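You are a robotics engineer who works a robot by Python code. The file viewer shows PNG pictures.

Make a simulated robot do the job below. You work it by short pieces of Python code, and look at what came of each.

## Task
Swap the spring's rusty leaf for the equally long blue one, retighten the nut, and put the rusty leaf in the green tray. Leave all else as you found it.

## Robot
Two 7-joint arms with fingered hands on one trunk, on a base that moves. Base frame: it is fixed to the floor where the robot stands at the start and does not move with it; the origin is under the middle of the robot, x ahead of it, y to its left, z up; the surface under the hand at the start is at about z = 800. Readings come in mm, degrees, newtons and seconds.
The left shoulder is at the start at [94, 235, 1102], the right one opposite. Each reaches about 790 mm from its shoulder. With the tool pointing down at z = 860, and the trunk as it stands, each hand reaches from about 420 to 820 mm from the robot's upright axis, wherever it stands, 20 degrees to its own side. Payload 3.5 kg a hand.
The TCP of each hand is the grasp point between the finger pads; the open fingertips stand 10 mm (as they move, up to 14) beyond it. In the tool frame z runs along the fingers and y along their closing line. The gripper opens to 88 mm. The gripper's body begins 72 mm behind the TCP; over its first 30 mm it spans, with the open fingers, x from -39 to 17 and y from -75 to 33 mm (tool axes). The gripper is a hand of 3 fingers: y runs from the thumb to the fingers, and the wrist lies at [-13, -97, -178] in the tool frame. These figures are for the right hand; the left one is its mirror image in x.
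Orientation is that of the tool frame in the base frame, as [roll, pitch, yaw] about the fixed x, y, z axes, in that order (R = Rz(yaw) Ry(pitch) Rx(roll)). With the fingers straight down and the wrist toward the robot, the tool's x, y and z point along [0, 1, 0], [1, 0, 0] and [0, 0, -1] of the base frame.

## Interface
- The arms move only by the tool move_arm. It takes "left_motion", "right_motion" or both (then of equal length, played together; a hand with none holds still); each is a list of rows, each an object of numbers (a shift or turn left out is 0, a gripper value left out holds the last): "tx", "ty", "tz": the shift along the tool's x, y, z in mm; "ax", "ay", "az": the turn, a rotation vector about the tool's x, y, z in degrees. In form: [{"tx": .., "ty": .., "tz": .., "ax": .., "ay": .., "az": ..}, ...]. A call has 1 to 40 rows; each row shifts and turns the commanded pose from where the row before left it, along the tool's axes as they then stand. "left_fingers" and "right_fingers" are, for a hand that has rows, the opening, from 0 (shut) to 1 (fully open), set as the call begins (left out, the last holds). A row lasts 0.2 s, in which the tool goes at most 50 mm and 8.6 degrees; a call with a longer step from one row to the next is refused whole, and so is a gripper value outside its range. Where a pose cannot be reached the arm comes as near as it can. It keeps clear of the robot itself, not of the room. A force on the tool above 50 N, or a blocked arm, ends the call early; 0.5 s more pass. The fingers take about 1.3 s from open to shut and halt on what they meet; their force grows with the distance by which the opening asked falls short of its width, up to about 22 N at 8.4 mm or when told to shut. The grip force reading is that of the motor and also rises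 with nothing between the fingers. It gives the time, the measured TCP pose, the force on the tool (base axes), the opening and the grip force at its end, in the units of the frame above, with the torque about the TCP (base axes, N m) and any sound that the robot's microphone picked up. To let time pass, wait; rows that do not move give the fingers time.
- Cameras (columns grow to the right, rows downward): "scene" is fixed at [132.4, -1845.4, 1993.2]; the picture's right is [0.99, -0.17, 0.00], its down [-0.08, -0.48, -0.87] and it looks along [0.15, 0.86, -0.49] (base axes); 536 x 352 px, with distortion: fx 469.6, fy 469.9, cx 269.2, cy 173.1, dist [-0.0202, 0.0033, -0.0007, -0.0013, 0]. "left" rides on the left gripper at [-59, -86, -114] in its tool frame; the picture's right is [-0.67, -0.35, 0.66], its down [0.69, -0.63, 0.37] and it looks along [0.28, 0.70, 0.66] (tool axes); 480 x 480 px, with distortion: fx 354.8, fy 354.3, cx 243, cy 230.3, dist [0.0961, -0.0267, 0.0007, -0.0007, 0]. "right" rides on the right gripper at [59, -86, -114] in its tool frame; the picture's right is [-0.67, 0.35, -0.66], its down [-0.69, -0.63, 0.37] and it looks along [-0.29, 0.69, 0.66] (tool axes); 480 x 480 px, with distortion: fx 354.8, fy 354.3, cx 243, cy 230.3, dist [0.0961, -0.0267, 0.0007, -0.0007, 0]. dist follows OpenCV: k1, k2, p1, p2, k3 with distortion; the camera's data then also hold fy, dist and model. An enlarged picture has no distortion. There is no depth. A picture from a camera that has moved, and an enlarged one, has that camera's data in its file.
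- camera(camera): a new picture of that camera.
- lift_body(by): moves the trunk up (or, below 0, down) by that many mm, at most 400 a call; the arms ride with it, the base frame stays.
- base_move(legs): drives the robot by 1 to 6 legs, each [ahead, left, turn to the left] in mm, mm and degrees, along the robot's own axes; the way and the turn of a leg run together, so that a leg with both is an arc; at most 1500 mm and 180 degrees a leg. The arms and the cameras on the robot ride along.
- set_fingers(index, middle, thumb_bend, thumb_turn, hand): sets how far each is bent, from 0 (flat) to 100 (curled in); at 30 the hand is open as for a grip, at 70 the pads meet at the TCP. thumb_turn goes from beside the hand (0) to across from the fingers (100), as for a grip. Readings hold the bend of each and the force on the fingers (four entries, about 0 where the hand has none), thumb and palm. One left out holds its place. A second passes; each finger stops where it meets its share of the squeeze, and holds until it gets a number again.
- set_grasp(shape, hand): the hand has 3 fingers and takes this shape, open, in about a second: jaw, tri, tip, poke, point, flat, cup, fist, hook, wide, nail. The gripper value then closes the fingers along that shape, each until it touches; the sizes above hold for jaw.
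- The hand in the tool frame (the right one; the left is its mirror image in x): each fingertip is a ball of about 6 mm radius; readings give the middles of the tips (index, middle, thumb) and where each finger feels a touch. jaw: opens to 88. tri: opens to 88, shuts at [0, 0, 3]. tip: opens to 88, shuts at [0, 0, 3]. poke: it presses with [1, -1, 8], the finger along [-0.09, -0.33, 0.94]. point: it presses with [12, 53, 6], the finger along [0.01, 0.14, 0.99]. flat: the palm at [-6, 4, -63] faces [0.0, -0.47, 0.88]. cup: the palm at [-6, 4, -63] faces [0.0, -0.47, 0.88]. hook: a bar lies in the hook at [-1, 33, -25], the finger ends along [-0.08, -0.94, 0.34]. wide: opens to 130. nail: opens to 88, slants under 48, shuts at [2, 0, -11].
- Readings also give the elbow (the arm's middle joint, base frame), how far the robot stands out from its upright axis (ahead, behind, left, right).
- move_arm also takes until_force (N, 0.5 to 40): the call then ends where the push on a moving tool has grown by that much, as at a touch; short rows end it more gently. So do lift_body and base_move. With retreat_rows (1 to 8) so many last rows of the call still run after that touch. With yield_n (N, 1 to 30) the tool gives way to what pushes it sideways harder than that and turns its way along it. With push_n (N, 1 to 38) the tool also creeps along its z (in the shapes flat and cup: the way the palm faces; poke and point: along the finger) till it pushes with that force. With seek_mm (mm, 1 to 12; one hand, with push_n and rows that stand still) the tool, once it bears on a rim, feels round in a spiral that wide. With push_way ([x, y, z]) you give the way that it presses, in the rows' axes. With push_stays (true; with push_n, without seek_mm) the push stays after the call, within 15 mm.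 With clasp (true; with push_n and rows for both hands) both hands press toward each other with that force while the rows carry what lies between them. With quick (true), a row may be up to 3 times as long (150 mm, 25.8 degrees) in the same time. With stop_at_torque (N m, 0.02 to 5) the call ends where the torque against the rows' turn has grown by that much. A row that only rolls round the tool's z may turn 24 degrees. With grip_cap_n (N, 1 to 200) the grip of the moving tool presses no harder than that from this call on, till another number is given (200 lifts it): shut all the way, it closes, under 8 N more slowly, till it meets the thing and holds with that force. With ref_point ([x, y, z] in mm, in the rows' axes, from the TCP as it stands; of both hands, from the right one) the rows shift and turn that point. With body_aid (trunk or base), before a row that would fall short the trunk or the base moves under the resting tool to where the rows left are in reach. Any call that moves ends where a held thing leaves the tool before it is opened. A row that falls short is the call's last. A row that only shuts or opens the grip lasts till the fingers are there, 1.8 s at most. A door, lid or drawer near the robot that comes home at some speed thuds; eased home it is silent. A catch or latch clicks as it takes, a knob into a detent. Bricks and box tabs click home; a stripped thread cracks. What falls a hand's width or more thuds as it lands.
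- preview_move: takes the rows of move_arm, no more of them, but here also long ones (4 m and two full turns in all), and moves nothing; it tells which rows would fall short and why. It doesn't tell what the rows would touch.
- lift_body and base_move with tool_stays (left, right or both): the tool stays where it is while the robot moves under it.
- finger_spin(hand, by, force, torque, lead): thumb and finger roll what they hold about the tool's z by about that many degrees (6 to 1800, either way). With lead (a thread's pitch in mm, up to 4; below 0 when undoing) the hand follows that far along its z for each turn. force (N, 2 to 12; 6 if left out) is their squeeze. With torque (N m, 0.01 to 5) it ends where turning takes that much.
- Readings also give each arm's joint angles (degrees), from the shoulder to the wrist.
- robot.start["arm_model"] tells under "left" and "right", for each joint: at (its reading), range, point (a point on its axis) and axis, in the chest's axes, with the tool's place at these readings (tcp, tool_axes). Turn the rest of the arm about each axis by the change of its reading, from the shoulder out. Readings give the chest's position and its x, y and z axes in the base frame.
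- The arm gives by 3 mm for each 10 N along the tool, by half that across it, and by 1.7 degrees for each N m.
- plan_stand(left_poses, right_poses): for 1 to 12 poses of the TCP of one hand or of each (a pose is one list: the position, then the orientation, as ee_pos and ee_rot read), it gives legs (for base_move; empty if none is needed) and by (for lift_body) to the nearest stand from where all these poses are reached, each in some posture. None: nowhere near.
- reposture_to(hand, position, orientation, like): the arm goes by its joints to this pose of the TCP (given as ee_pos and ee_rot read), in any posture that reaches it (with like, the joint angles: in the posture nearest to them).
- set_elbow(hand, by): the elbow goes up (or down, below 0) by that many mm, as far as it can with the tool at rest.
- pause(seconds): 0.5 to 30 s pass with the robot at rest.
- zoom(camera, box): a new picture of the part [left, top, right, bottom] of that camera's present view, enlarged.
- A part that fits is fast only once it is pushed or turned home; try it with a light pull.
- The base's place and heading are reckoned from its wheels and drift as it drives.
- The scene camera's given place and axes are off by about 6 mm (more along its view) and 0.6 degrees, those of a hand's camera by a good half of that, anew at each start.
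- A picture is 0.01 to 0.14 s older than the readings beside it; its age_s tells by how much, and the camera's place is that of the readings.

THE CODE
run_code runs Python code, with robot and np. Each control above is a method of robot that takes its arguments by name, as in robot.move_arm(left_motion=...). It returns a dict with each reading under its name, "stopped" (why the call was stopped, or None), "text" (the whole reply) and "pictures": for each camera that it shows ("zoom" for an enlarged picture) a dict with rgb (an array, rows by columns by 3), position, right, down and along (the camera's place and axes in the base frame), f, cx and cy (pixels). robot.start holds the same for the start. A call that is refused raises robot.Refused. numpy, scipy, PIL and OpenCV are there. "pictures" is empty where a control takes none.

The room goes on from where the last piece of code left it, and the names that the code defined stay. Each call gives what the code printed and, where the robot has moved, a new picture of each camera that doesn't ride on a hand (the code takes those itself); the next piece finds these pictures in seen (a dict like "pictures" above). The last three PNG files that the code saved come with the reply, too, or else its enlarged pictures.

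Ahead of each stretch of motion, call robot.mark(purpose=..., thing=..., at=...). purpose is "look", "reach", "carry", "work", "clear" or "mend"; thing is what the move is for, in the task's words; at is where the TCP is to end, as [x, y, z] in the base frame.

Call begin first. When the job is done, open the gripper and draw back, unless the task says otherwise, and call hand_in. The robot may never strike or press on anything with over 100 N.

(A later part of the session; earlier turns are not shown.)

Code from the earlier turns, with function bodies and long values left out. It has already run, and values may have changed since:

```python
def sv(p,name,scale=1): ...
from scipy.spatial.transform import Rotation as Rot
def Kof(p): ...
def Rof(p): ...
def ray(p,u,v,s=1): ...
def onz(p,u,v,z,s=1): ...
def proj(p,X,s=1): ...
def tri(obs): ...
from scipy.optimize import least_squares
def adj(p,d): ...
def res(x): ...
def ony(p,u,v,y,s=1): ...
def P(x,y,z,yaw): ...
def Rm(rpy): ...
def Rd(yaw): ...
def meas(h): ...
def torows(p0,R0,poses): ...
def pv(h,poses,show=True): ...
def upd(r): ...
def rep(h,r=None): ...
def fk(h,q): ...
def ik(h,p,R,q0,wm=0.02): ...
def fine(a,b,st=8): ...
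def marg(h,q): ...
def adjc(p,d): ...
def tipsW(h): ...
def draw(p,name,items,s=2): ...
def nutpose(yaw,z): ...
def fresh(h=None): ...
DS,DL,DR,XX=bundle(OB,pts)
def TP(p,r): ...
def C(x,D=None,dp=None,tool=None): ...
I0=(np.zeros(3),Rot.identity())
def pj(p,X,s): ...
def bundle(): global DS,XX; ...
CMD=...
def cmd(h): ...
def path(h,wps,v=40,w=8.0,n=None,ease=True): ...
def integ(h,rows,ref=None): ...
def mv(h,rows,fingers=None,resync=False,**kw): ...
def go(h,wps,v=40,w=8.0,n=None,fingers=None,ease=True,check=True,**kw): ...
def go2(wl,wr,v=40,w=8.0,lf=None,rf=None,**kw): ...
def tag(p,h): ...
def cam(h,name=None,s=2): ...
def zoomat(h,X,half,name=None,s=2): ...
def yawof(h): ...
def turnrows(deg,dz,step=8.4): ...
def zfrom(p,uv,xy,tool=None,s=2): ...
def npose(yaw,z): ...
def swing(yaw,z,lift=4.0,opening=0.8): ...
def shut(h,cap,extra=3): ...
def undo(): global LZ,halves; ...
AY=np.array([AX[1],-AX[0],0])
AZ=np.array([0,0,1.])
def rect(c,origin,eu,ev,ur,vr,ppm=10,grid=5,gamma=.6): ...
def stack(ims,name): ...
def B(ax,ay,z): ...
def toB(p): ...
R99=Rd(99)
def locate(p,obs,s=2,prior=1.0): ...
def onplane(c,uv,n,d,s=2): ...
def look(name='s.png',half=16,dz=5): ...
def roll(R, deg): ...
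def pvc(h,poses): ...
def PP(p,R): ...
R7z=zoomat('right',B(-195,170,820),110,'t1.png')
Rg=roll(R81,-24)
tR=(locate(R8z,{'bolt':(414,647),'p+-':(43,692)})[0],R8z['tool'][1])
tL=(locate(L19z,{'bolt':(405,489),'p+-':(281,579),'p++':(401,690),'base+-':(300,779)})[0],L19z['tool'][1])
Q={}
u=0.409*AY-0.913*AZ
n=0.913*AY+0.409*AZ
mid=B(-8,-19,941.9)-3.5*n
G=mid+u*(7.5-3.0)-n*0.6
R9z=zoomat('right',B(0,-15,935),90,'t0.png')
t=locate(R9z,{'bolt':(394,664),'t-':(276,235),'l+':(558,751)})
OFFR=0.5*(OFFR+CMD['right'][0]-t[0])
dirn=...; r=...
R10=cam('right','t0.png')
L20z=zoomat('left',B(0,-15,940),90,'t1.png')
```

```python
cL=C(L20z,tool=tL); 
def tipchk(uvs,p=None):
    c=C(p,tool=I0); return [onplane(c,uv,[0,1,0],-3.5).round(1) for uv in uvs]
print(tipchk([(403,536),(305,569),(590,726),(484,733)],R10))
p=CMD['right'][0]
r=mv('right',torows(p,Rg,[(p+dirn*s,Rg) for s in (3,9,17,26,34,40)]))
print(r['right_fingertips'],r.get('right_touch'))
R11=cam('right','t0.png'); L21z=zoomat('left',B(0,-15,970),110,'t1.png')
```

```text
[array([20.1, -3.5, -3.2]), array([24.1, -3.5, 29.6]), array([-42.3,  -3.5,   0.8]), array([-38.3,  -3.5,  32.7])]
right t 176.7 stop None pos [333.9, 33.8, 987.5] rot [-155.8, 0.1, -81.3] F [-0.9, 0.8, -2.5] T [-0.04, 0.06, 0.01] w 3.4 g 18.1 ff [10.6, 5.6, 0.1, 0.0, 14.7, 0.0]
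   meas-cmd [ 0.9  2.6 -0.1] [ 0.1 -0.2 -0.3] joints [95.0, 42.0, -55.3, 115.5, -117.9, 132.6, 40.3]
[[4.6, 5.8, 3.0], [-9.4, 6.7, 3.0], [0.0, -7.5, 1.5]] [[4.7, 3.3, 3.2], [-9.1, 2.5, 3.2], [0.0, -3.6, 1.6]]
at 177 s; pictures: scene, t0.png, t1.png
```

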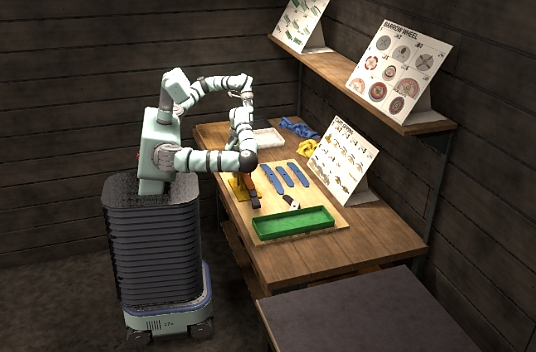

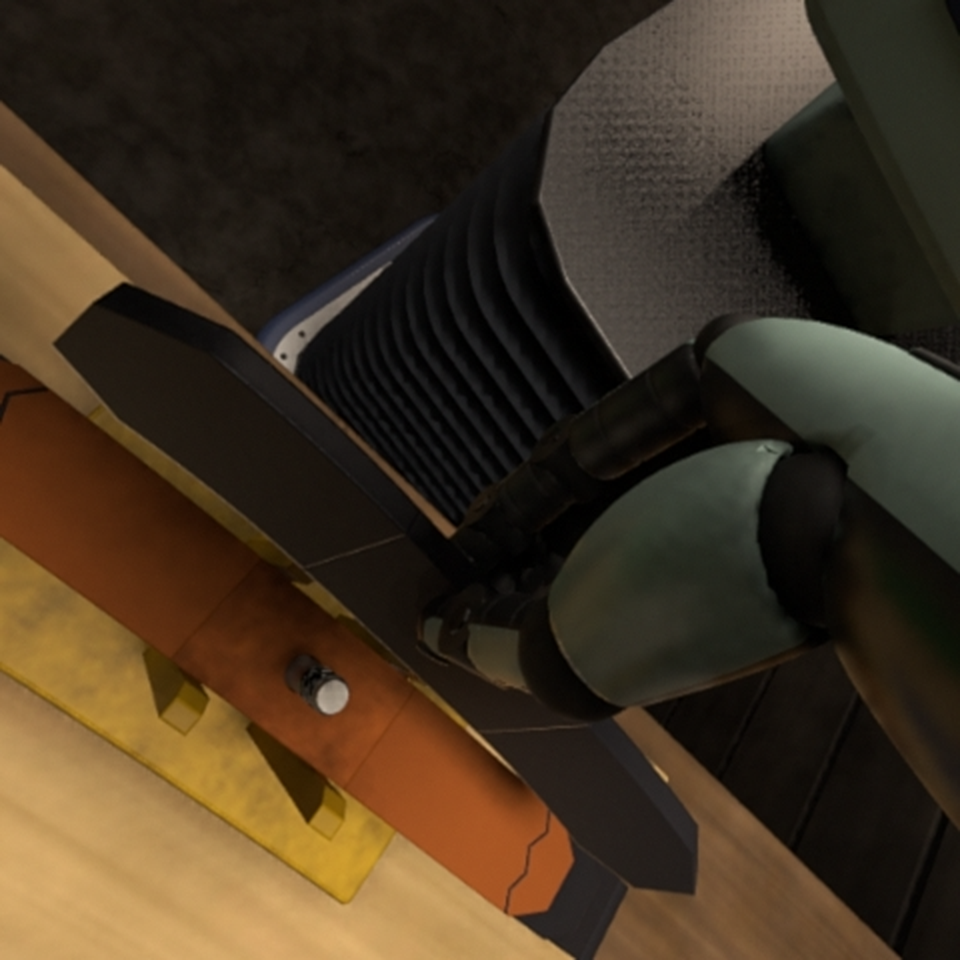

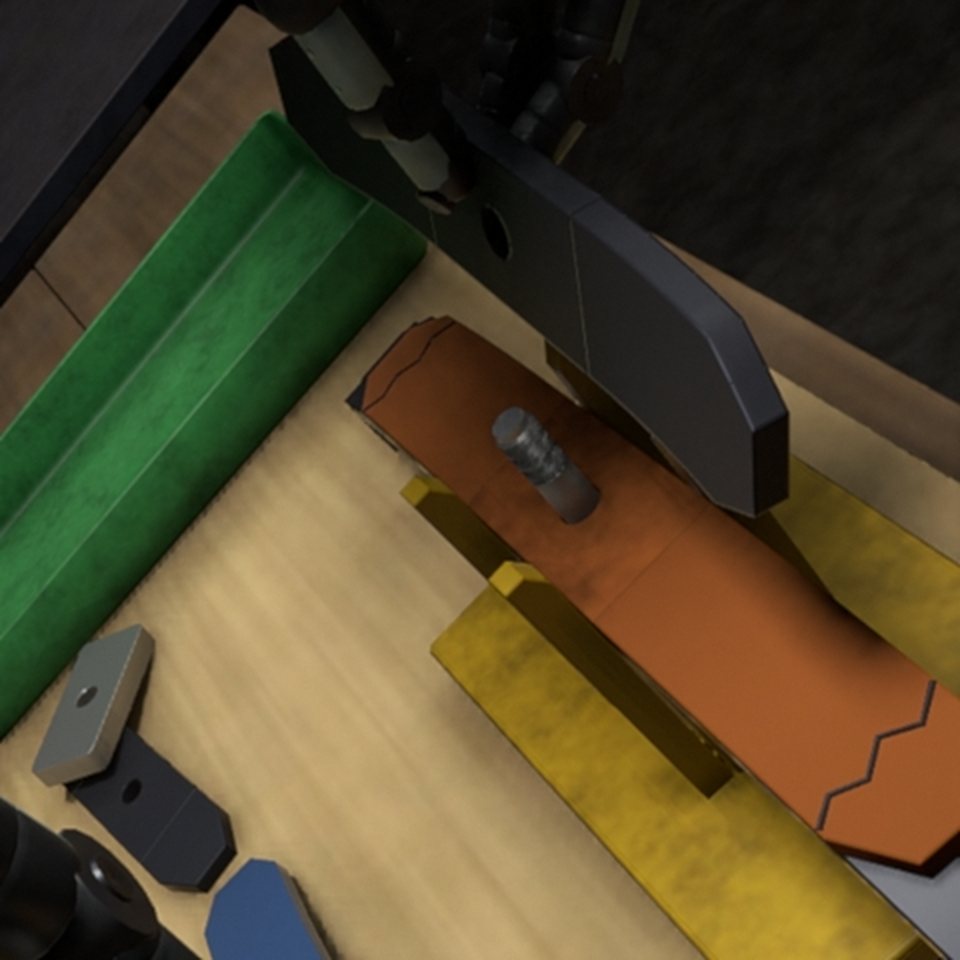

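```python
Rs=roll(R99,-35)*Rot.from_rotvec([0,np.radians(-3.3),0])
PS=B(-158,260,842)+OFFR
robot.mark(purpose='mend',thing='lower short leaf, to lay flat on the board',at=PS.tolist())
rows=path('right',[(B(-15,-15,1010),roll(Rd(-65),-16)),(B(-70,90,1005),Rd(15)),(B(-140,220,950),roll(Rd(90),-10)),(PS+[0,0,45],Rs),(PS+[0,0,14],Rs)],v=30,w=7.5)
print(len(rows)); t=robot.preview_move(right_motion=rows)['text']; print(t)
if 'every row' in t:
    r=mv('right',rows); print(r['right_fingertips'],r.get('right_touch'))
    R12=cam('right','t0.png'); S=look(half=22)
```

```text
29
right hand would fall short: row 26, 27, 28, 29 (row 26: joint 5 at its end (1 is at the shoulder); short by 6.0 mm and 2.0 degrees; another posture of the arm reaches the last pose; with body_aid the robot looks for a place from which the rows are in reach)
right fingertips at the last pose, as now bent (base frame): [[650.0, -66.0, 860.0], [652.0, -78.0, 861.0], [639.0, -71.0, 853.0]]
at 177 s; pictures: scene
```

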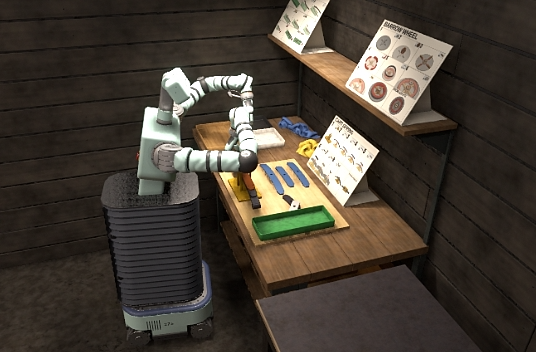

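```python
def setdown(yaw,rl,ax,ay):
    R=Rd(yaw); axd=R.apply([1,0,0]); 
    Rs=Rot.from_rotvec(np.radians(-rl)*axd)*R*Rot.from_rotvec([0,np.radians(-3.3),0])
    z=812.5+31.2*np.cos(np.radians(rl))+7*np.sin(np.radians(rl))
    PS=B(ax,ay,z)+OFFR
    rows=path('right',[(B(-15,-15,1010),roll(Rd(-65),-16)),(B(-70,90,1005),Rd(15)),(B(-140,220,950),roll(Rd(yaw-9),-10)),(PS+[0,0,45],Rs),(PS+[0,0,14],Rs)],v=30,w=7.5)
    return PS,Rs,rows
for yaw,rl,ax,ay in [(99,30,-158,260),(110,35,-158,265),(118,35,-158,270),(90,35,-158,255),(80,35,-158,255),(110,30,-158,265)]:
    PS,Rs,rows=setdown(yaw,rl,ax,ay)
    ex=torows(PS+[0,0,14],Rs,[(PS-[0,0,5],Rs),(PS+[-20,0,0],Rs),(PS+[-30,0,40],Rs)])
    print(yaw,rl,robot.preview_move(right_motion=rows+ex)['text'].split('\n')[0][:150])
    q_,e=ik('right',PS,Rs,np.array([89.9,54.8,-85.5,84.2,-133.2,55.7,-140.2]),wm=0.005); print('    ',q_,e)
```

```text
99 30 right hand would fall short: row 27, 28, 29, 30, 31 (row 27: joint 5 at its end (1 is at the shoulder); short by 17.0 mm and 5.0 degrees; another post
     [  78.7   53.   -75.6   84.  -164.    43.8 -121.4] 31.355259439217566
110 35 right hand would fall short: row 29, 30, 31, 32, 33 (row 29: joint 5 at its end (1 is at the shoulder); short by 21.0 mm and 6.0 degrees; another post
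     [  46.3   33.7  -24.3   83.7 -164.    36.8 -172. ] 9.17280821917057
118 35 every row is in reach
     [  55.6   46.1  -44.9   81.2 -159.    23.5 -151.8] 0.02339655415423638
90 35 right hand would fall short: row 26, 27, 28, 29, 30 (row 26: joint 3, 5 at its end (1 is at the shoulder); short by 21.0 mm and 7.0 degrees; another p
     [ 120.7   26.3 -147.    85.2 -164.    55.9  -52.2] 32.08943591661053
80 35 right hand would fall short: row 26, 28 (row 26: joint 3, 5 at its end (1 is at the shoulder); short by 23.0 mm and 3.0 degrees; another posture of th
     [ 119.6   23.6 -147.    85.3 -164.    66.1  -51. ] 12.756480413497346
110 30 right hand would fall short: row 29, 30, 31, 32 (row 29: joint 5 at its end (1 is at the shoulder); short by 25.0 mm and 3.0 degrees; another posture 
     [  51.1   38.2  -31.3   83.6 -164.    42.4 -166.6] 6.759032762166214
at 177 s; pictures: scene
```

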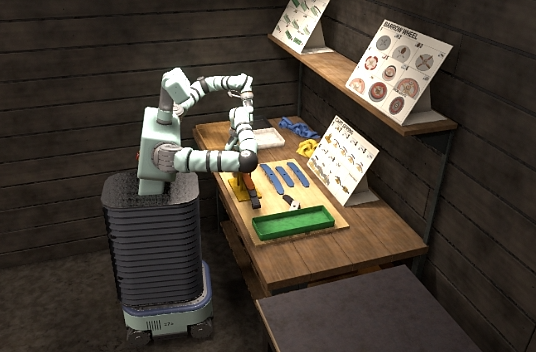

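```python
PS,Rs,rows=setdown(120,35,-158,270)
q_,e=ik('right',PS,Rs,np.array([89.9,54.8,-85.5,84.2,-133.2,55.7,-140.2]),wm=0.005); print(q_,[x.round() for x in fk('right',q_)[2]])
ex=torows(PS+[0,0,14],Rs,[(PS-[0,0,5],Rs),(PS+[-20,0,0],Rs),(PS+[-30,0,40],Rs)])
t=robot.preview_move(right_motion=rows+ex)['text']; print(t)
if 'every row' in t and fk('right',q_)[2][3][2]>900:
    r=mv('right',rows); print(r['right_fingertips'],r.get('right_touch'),r['right_elbow'])
    R12=cam('right','t0.png'); S=look(half=22)
```

```text
[  57.8   48.1  -49.    80.2 -155.    19.7 -150.7] [array([  21.,  -83., 1090.]), array([  40., -147., 1095.]), array([  99., -204., 1057.]), array([ 257., -315.,  967.]), array([ 344., -280.,  948.]), array([ 498., -163.,  934.]), array([ 545., -139.,  917.])]
every row is in reach
right fingertips at the last pose, as now bent (base frame): [[628.0, -62.0, 886.0], [635.0, -73.0, 887.0], [620.0, -72.0, 879.0]]
right t 184.1 stop None pos [654.2, -69.6, 858.6] rot [144.8, 3.0, 117.8] F [-0.5, -0.2, -3.0] T [-0.03, 0.0, 0.01] w 2.2 g 18.2 ff [10.0, 5.4, 0.0, 0.0, 16.9, 0.1]
   meas-cmd [-0.1  0.1  0.9] [-0.2 -0.3 -0.3] joints [62.9, 53.2, -56.8, 84.3, -165.2, 20.4, -133.5]
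[[4.7, 6.0, 2.9], [-9.5, 6.2, 2.8], [1.4, -8.6, 2.0]] [[4.8, 3.2, 3.6], [-9.0, 1.6, 1.9], [0.2, -4.8, 2.2]] [261.9, -325.1, 997.0]
at 184 s; pictures: scene, t0.png, s.png
```

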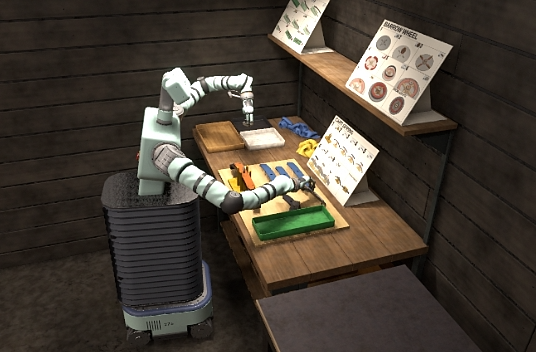

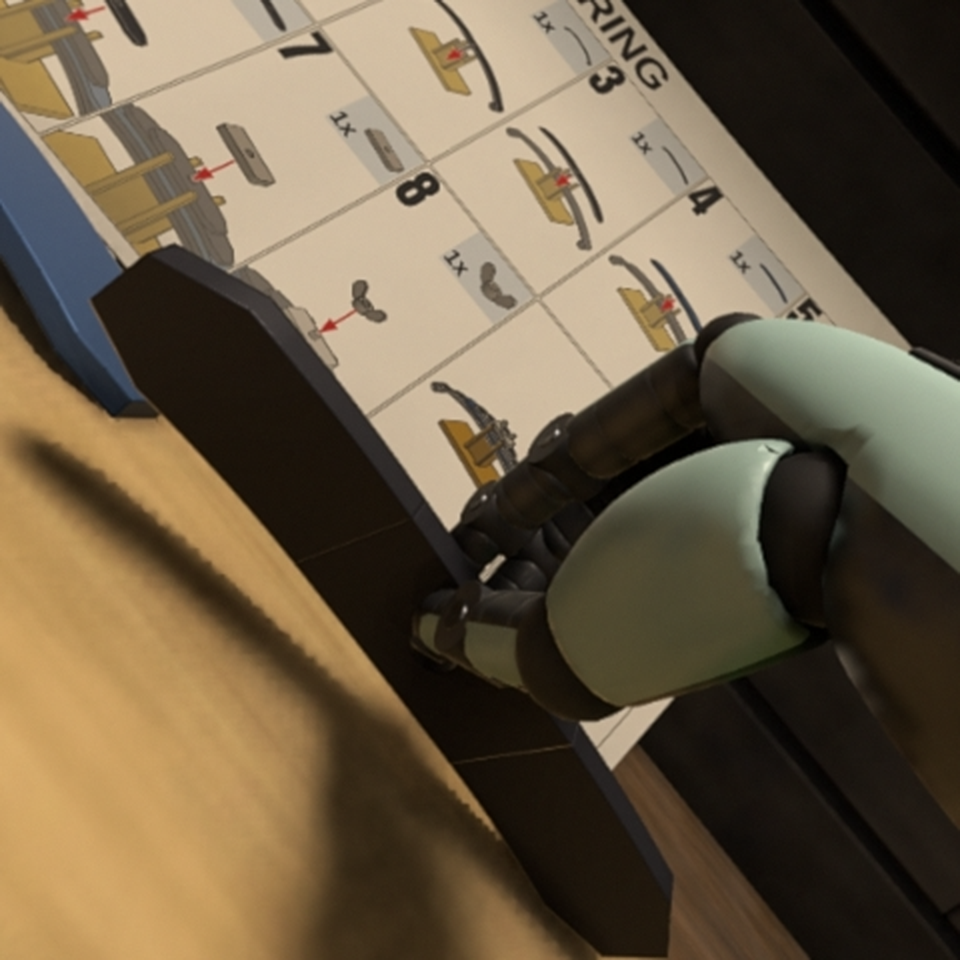

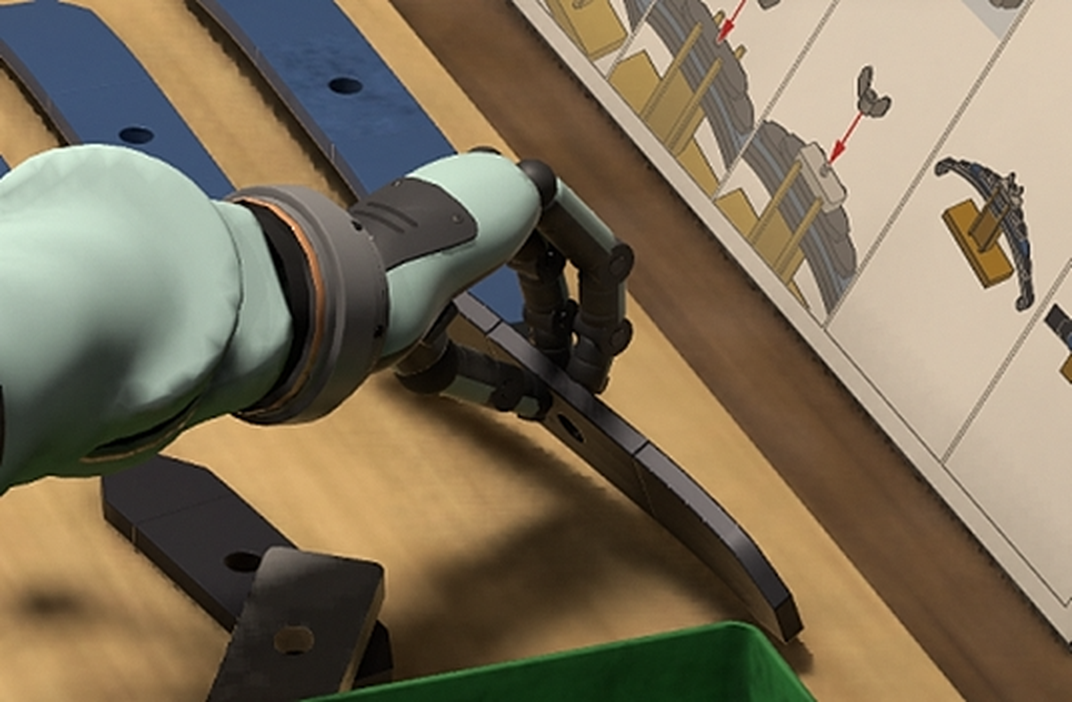

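```python
def fitpose(c,model,uvs,x0,s=2):
    model=np.array(model,float)
    def f(x):
        X=Rot.from_rotvec(x[3:]).apply(model)+x[:3]
        return np.concatenate([pj(c,Xi,s)-uv for Xi,uv in zip(X,uvs)])
    so=least_squares(f,x0); return so.x[:3],Rot.from_rotvec(so.x[3:]),so.fun
# leaf frame: x along, y from concave face toward convex, z from top edge to bottom edge
model=[(31.6,0,-17),(31.6,0,17),(-31.6,0,-17),(-31.6,0,17),(95,-6.3,-10),(95,-6.3,10),(-95,-6.3,-10),(-95,-6.3,10)]
for pic,uvs in ((R11,[(403,536),(305,569),(590,726),(484,733),(100,297),(54,345),(697,840),(696,893)]),(R12,[(413,519),(300,562),(570,745),(457,764),(142,256),(91,299),(672,886),(668,956)])):
    t_,R_,e=fitpose(C(pic,tool=I0),model,uvs,np.array([-9,-3.5,15,0,0,0.]))
    print(t_,R_.as_euler('xyz',degrees=True),e)
p,R=CMD['right']; W=R.apply(R_.apply(np.array(model+[(78,-3.5,17),(-78,-3.5,17)]))+t_)+p-OFFR
print([toB(w) for w in W]); print('lean',np.degrees(np.arcsin((R*R_).apply([0,1,0])[2])))
```

```text
[-9.1 -1.  13.9] [ 5.1  4.6 -2.5] [  9.  -16.5   3.6   1.1   8.8 -23.6   4.5  -5.9  -1.4   5.4  -6.4  14.3  23.2  36.  -44.6 -14.3]
[-7.7 -3.7 14.7] [16.5  7.1  4.3] [  6.8 -13.7  -1.4   6.9  13.9 -28.8   6.4  -6.7   8.    0.3 -14.1  18.1  23.3  38.1 -45.8 -18.2]
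[array([-137.9,  262.7,  861.3]), array([-131.2,  272. ,  829.3]), array([-197.1,  283.8,  855.2]), array([-190.5,  293.1,  823.2]), array([-78.9, 237.7, 858.9]), array([-75. , 243.2, 840.1]), array([-257. ,  301.2,  840.4]), array([-253.1,  306.7,  821.6]), array([-88.7, 253.3, 832.7]), array([-235. ,  305.5,  817.5])]
lean 18.761968770587192
at 184 s; pictures: none, as the robot has not moved
```

```python
uv11=[(403,536),(305,569),(590,726),(484,733),(100,297),(54,345),(697,840),(696,893)]
uv12=[(413,519),(300,562),(570,745),(457,764),(142,256),(91,299),(672,886),(668,956)]
def mdl(L,w,d,k=31.6): return np.array([(k,0,-17),(k,0,17),(-k,0,-17),(-k,0,17),(L,-d,-w),(L,-d,w),(-L,-d,-w),(-L,-d,w)])
c11=C(R11,tool=I0); c12=C(R12,tool=I0)
def f(x):
    m=mdl(*x[12:15]); r=[]
    for c,uvs,y in((c11,uv11,x[:6]),(c12,uv12,x[6:12])):
        X=Rot.from_rotvec(y[3:]).apply(m)+y[:3]
        r+=[pj(c,Xi,2)-uv for Xi,uv in zip(X,uvs)]
        r.append([3*(Rot.from_rotvec(y[3:]).inv().apply(np.array([0,-0.5,2.5])-y[:3])[1]-3.5)])
    return np.concatenate(r)
so=least_squares(f,np.array([-9,-3.5,15,0,0,0]*2+[95,10,6.3]),loss='soft_l1',f_scale=3); x=so.x
print(x[12:],so.fun)
for y in (x[:6],x[6:12]): print(y[:3],Rot.from_rotvec(y[3:]).as_euler('xyz',degrees=True))
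t_,R_=x[6:9],Rot.from_rotvec(x[9:12])
W=R.apply(R_.apply(np.r_[mdl(*x[12:15]),[(x[12]-17,-3.5,17),(-x[12]+17,-3.5,17)]])+t_)+p-OFFR
print([toB(w) for w in W]); print('lean',np.degrees(np.arcsin((R*R_).apply([0,1,0])[2])))
S=look(half=14); draw(S,'s.png',[(C(S),W,0.1,'red')],2.5)
```

```text
[96.1  7.4  3.7] [  1.5  -1.5   0.6   2.9   0.5  -2.2  -2.1   0.9  -9.1   4.9   3.9  -5.5   5.5  50.2 -44.1  -7.5  -0.1  -1.1   0.5  -2.6   5.7   5.5  -3.2  -0.6
  -0.7  -1.    0.8   3.4  -1.6   3.7  63.2 -46.9  -7.1   0.4]
[-9.2 -3.7 14.7] [-0.1  5.4 -1.4]
[-7.5 -6.8 15.1] [8.7 7.6 6.3]
[array([-139.2,  259.1,  859.2]), array([-130.8,  272.4,  829.1]), array([-198.7,  278.8,  851.4]), array([-190.3,  292.2,  821.3]), array([-76.9, 239.4, 857.1]), array([-73.2, 245.3, 843.9]), array([-258. ,  299.6,  833.3]), array([-254.3,  305.4,  820.1]), array([-86.8, 254.5, 833.4]), array([-235.9,  304. ,  813.8])]
lean 26.543692472851813
at 184 s; pictures: s.png
```

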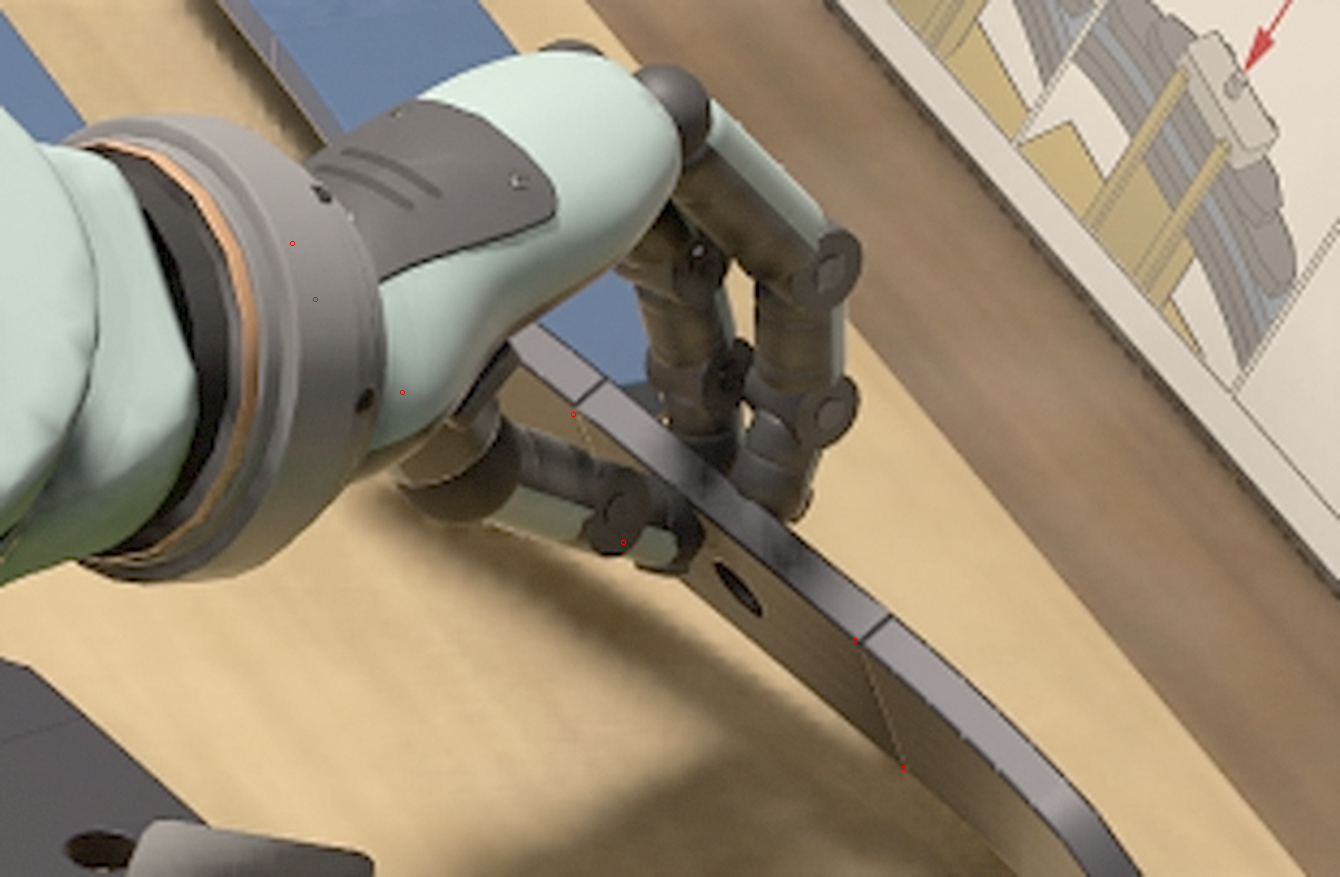

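```python
p,R=CMD['right']; yh=Rd(120).apply([0,1,0])
r=go('right',[(p+[0,0,-16]-yh*2,R)],v=2.5,until_force=4.5)
print(r['right_fingertips'],r.get('right_touch'))
R13=cam('right','t0.png'); S=look(half=18)
```

```text
right t 186.4 stop stopped in row 8 (right hand): the force on the tool changed by as much as was asked; the commanded pose now lies on the row's line, as far along as the tool got pos [652.2, -70.2, 845.5] rot [144.8, 3.0, 117.8] F [-0.6, 0.4, 0.2] T [-0.08, -0.04, 0.01] w 2.9 g 17.8 ff [9.4, 7.1, 0.1, 0.0, 16.7, 0.0]
   meas-cmd [0. 0. 0.] [0. 0. 0.] joints [58.9, 50.5, -51.7, 83.0, -161.9, 20.4, -141.7]
    ["stopped in row 8 (right hand): the force on the tool changed by as much as was asked; the commanded pose now lies on the row's line, as far along as the tool got"]
[[4.7, 6.0, 2.9], [-9.5, 6.2, 2.8], [-0.4, -8.5, 1.3]] [[5.4, 2.9, 2.6], [-8.6, 2.8, 3.4], [0.6, -4.5, 1.7]]
at 186 s; pictures: scene, t0.png, s.png
```

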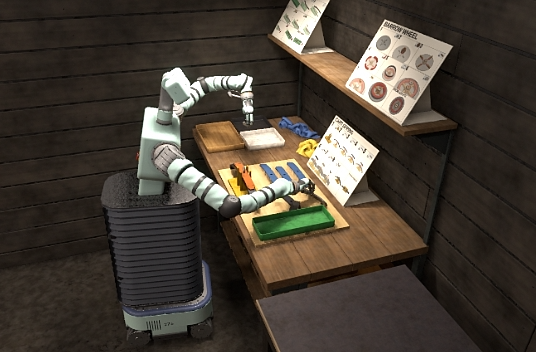

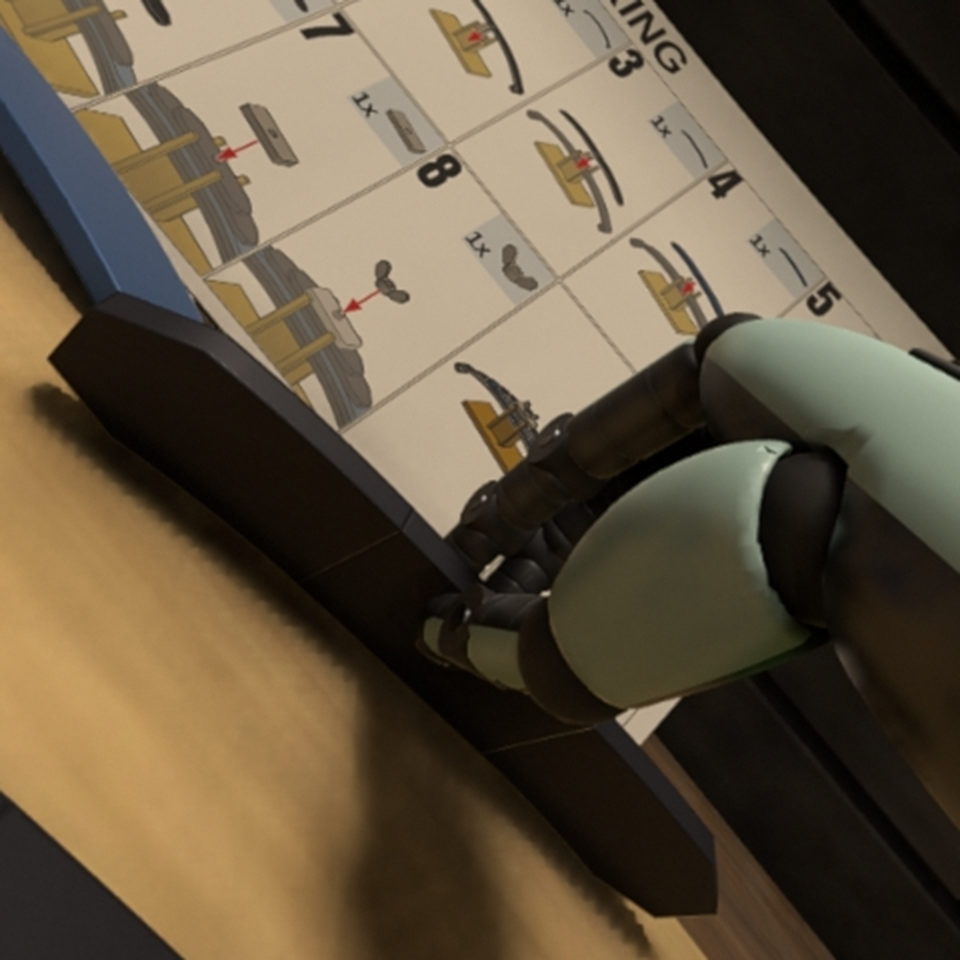

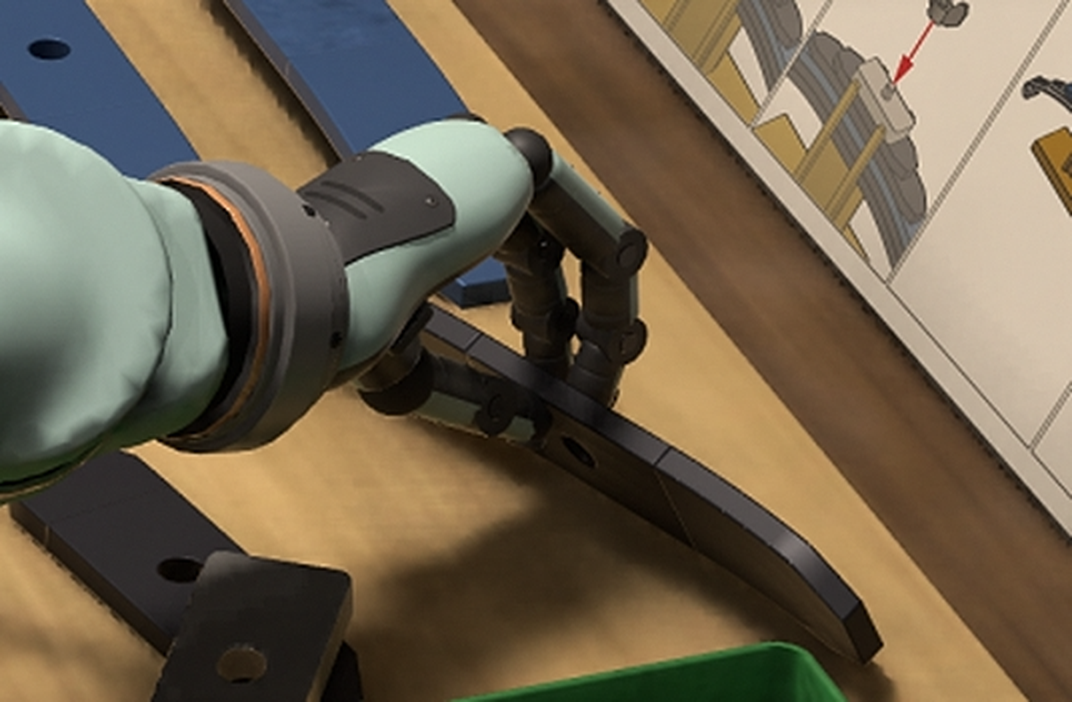

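```python
def wrow(h,d):
    t=CMD[h][1].inv().apply(d); return dict(tx=float(t[0]),ty=float(t[1]),tz=float(t[2]))
r=mv('right',[wrow('right',[0,0,-1]-yh*0.5)]*2,fingers=0.16); print(r['right_fingertips'],r.get('right_touch'))
if not r['stopped']:
    r=mv('right',[{}],fingers=0.33); print(r['right_fingertips'],r.get('right_touch'))
R13=cam('right','t0.png'); S=look(half=18)
```

```text
right t 187.2 stop None pos [652.3, -69.5, 843.0] rot [144.7, 3.0, 117.9] F [-1.1, -0.2, -0.6] T [-0.01, 0.01, 0.0] w 8.8 g 0.1 ff [0.0, 0.0, 0.0, 0.0, 0.7, 0.0]
   meas-cmd [ 1.   1.2 -0.5] [ 0.  -0.1  0.1] joints [58.7, 50.2, -51.7, 82.7, -162.0, 20.0, -141.7]
[[5.7, 9.2, 3.2], [-8.0, 8.2, 3.1], [-1.5, -10.6, 1.9]] [None, None, [-1.0, -6.7, 1.7]]
right t 188.3 stop None pos [652.2, -69.5, 843.2] rot [144.7, 3.0, 117.9] F [-1.0, -0.6, -0.7] T [0.02, -0.02, -0.01] w 34.5 g 0.1 ff [0.0, 0.0, 0.1, 0.1, 1.3, 0.0]
   meas-cmd [ 0.9  1.2 -0.3] [ 0.  -0.1  0.1] joints [58.6, 50.2, -51.6, 82.7, -162.1, 20.0, -141.7]
[[5.2, 19.9, 3.3], [-9.5, 19.4, 3.6], [0.5, -27.2, 2.5]] [None, None, [-0.9, -22.0, -1.5]]
at 189 s; pictures: scene, t0.png, s.png
```

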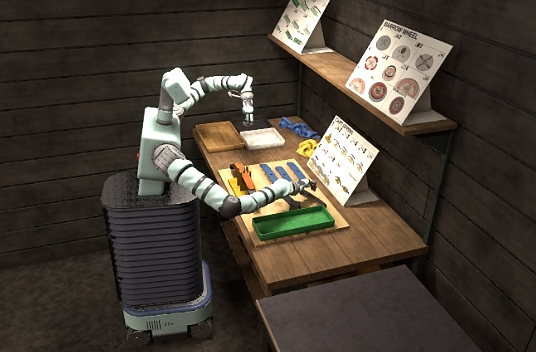

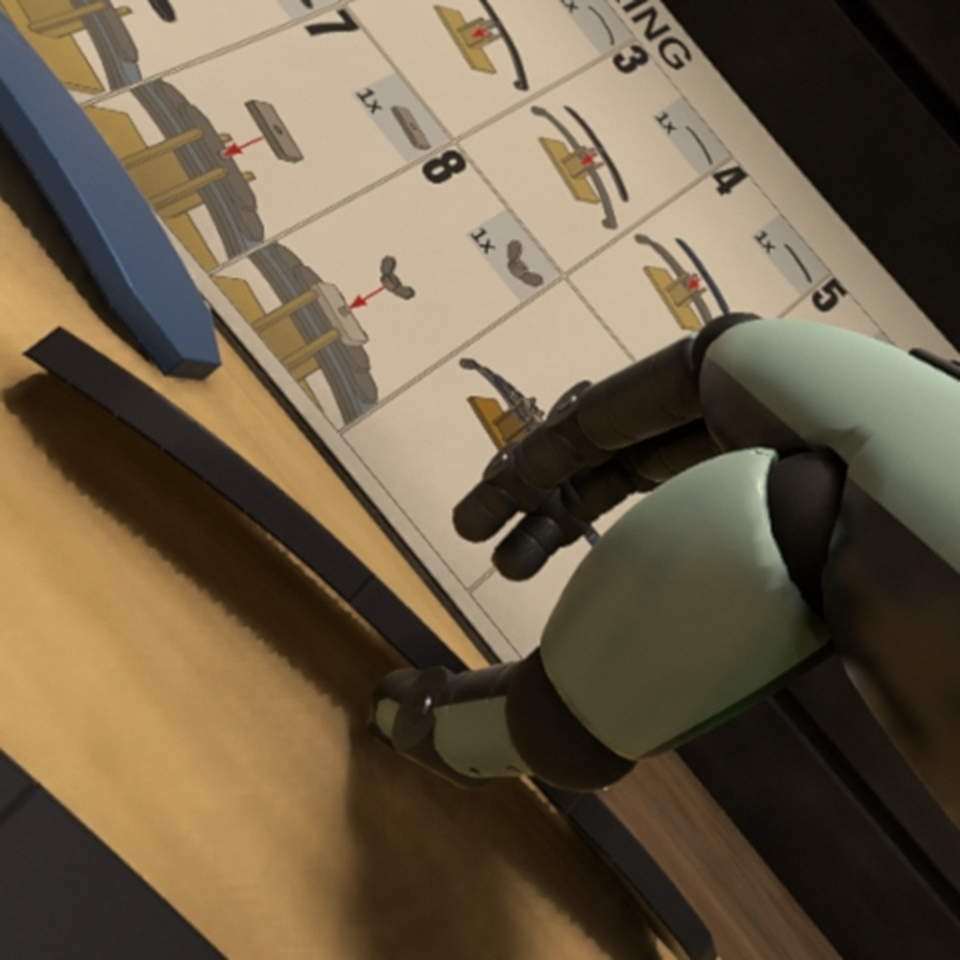

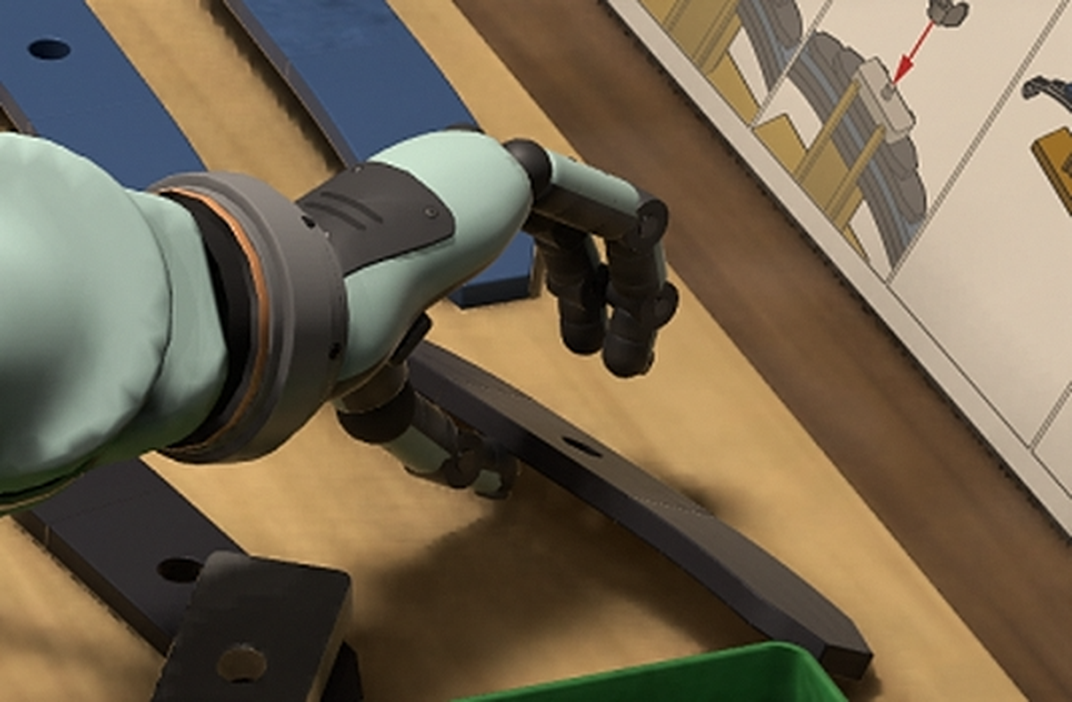

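```python
r=mv('right',[wrow('right',-yh*2)]*4,fingers=0.55,until_force=5); print(r['right_fingertips'],r.get('right_touch'))
R13=cam('right','t0.png'); S=look(half=18)
```

```text
right t 190.3 stop None pos [645.3, -74.0, 842.5] rot [144.7, 2.9, 117.8] F [0.0, -0.3, -0.4] T [-0.01, 0.03, 0.0] w 47.9 g 0.1 ff [0.0, 0.0, 0.0, 0.1, 0.0, 0.1]
   meas-cmd [ 0.9  0.7 -1. ] [ 0.1 -0.   0. ] joints [57.3, 51.3, -50.8, 84.7, -162.7, 20.5, -141.5]
[[4.6, 30.1, 2.3], [-9.5, 30.2, 3.0], [0.1, -32.3, 3.0]] None
at 190 s; pictures: scene, t0.png, s.png
```

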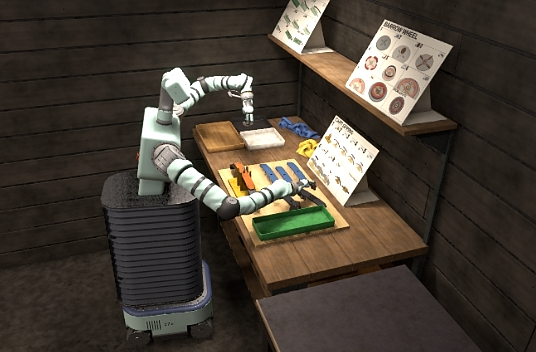

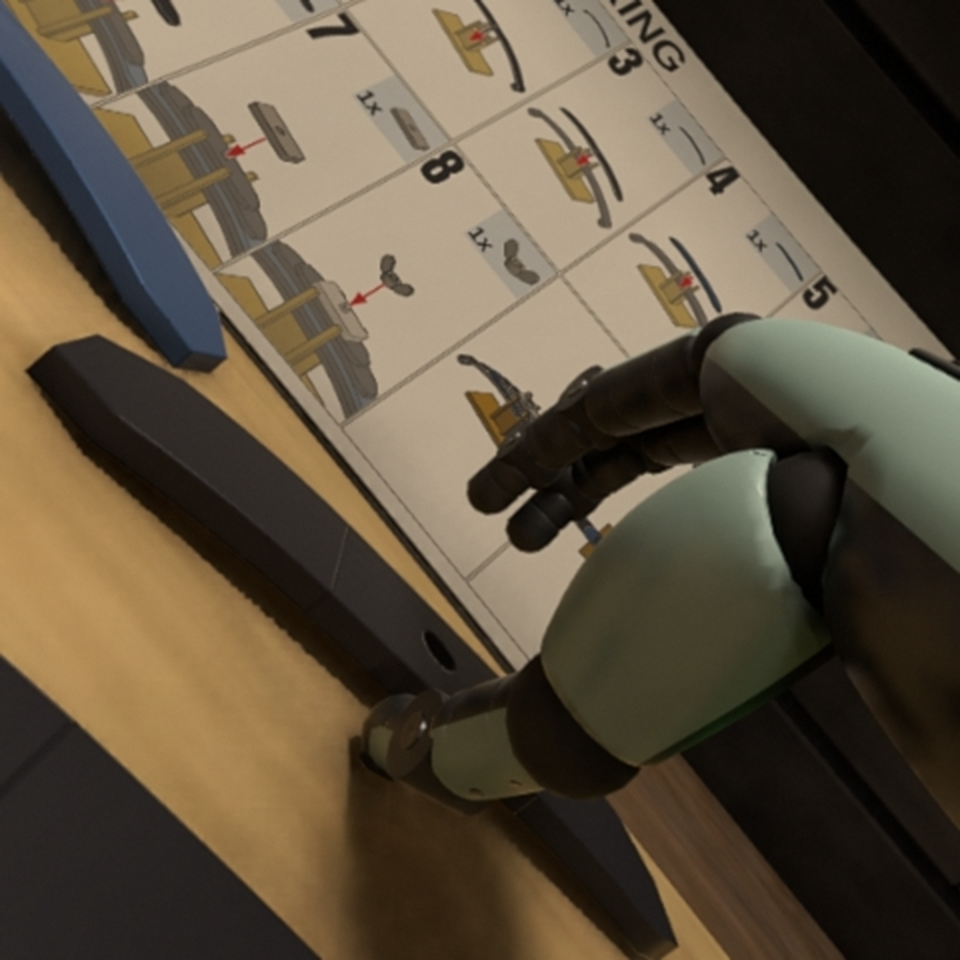

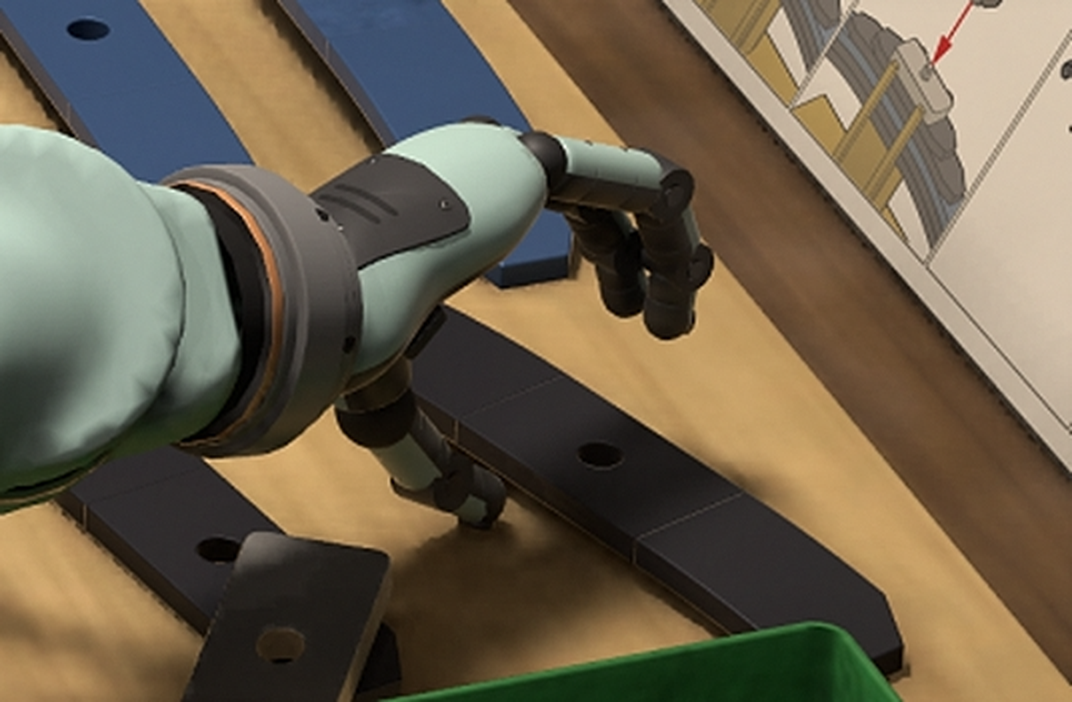

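```python
cR7=C(R7z); cL21=C(L21z,tool=tL)
X,e=tri([(cR7,672,644,2),(cL21,87,696,2)]); print('plate hole',toB(X),e); PH=X
X5,e=tri([(cR7,372,380,2),(cL21,131,791,2)]); print('leaf5 hole',toB(X5),e)
# fit the plate from edge points on its top face
edges=[((531,470),1,17),((560,630),1,17),((612,925),1,17),((750,525),1,-17),((800,815),1,-17),((680,925),0,-35.5),((770,870),0,-35.5),((560,408),0,35.5),((600,392),0,35.5)]
def fpl(x):
    R=Rot.from_rotvec(x[3:])*Rot.from_euler('z',130,degrees=True); nrm=R.apply([0,0,1]); r=list((pj(cR7,x[:3],2)-[672,644])/10)+list((x[:3]-PH)/2)
    for uv,k,v in edges: r.append(R.inv().apply(onplane(cR7,uv,nrm,nrm@x[:3])-x[:3])[k]-v)
    low=x[:3]+R.apply([-35.5,0,-10]); r.append((low[2]-812.8)/1.0)
    return r
so=least_squares(fpl,np.r_[PH,0,0,-1.0]); PLc=so.x[:3]; PLR=Rot.from_rotvec(so.x[3:])*Rot.from_euler('z',130,degrees=True)
print(toB(PLc),PLR.as_euler('xyz',degrees=True),np.round(so.fun,1))
cs=[PLc+PLR.apply([a,b,c]) for a in(35.5,-35.5) for b in (17,-17) for c in (0,-10)]
print([toB(c) for c in cs])
draw(R7z,'t0.png',[(cR7,np.array(cs),0.1,'red')]); draw(L21z,'t1.png',[(cL21,np.array(cs),0.1,'red')])
```

```text
plate hole [-226.1  165.   831.2] [0.5, 0.5]
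leaf5 hole [-172.3  171.7  822.4] [0.1, 0.1]
[-226.4  166.   830.7] [ -2.9 -12.6  62.1] [-0.1 -0.2  0.5 -0.  -0.3  0.2 -0.1 -0.4 -0.1  0.1  0.3 -0.4  0.1  0.3  0.4]
[array([-188.3,  173.4,  837.6]), array([-186.9,  175.1,  827.8]), array([-209. ,  200.3,  839.2]), array([-207.6,  202. ,  829.5]), array([-243.7,  131.8,  822.1]), array([-242.3,  133.5,  812.3]), array([-264.4,  158.7,  823.8]), array([-263. ,  160.4,  814. ])]
at 190 s; pictures: t0.png, t1.png
```

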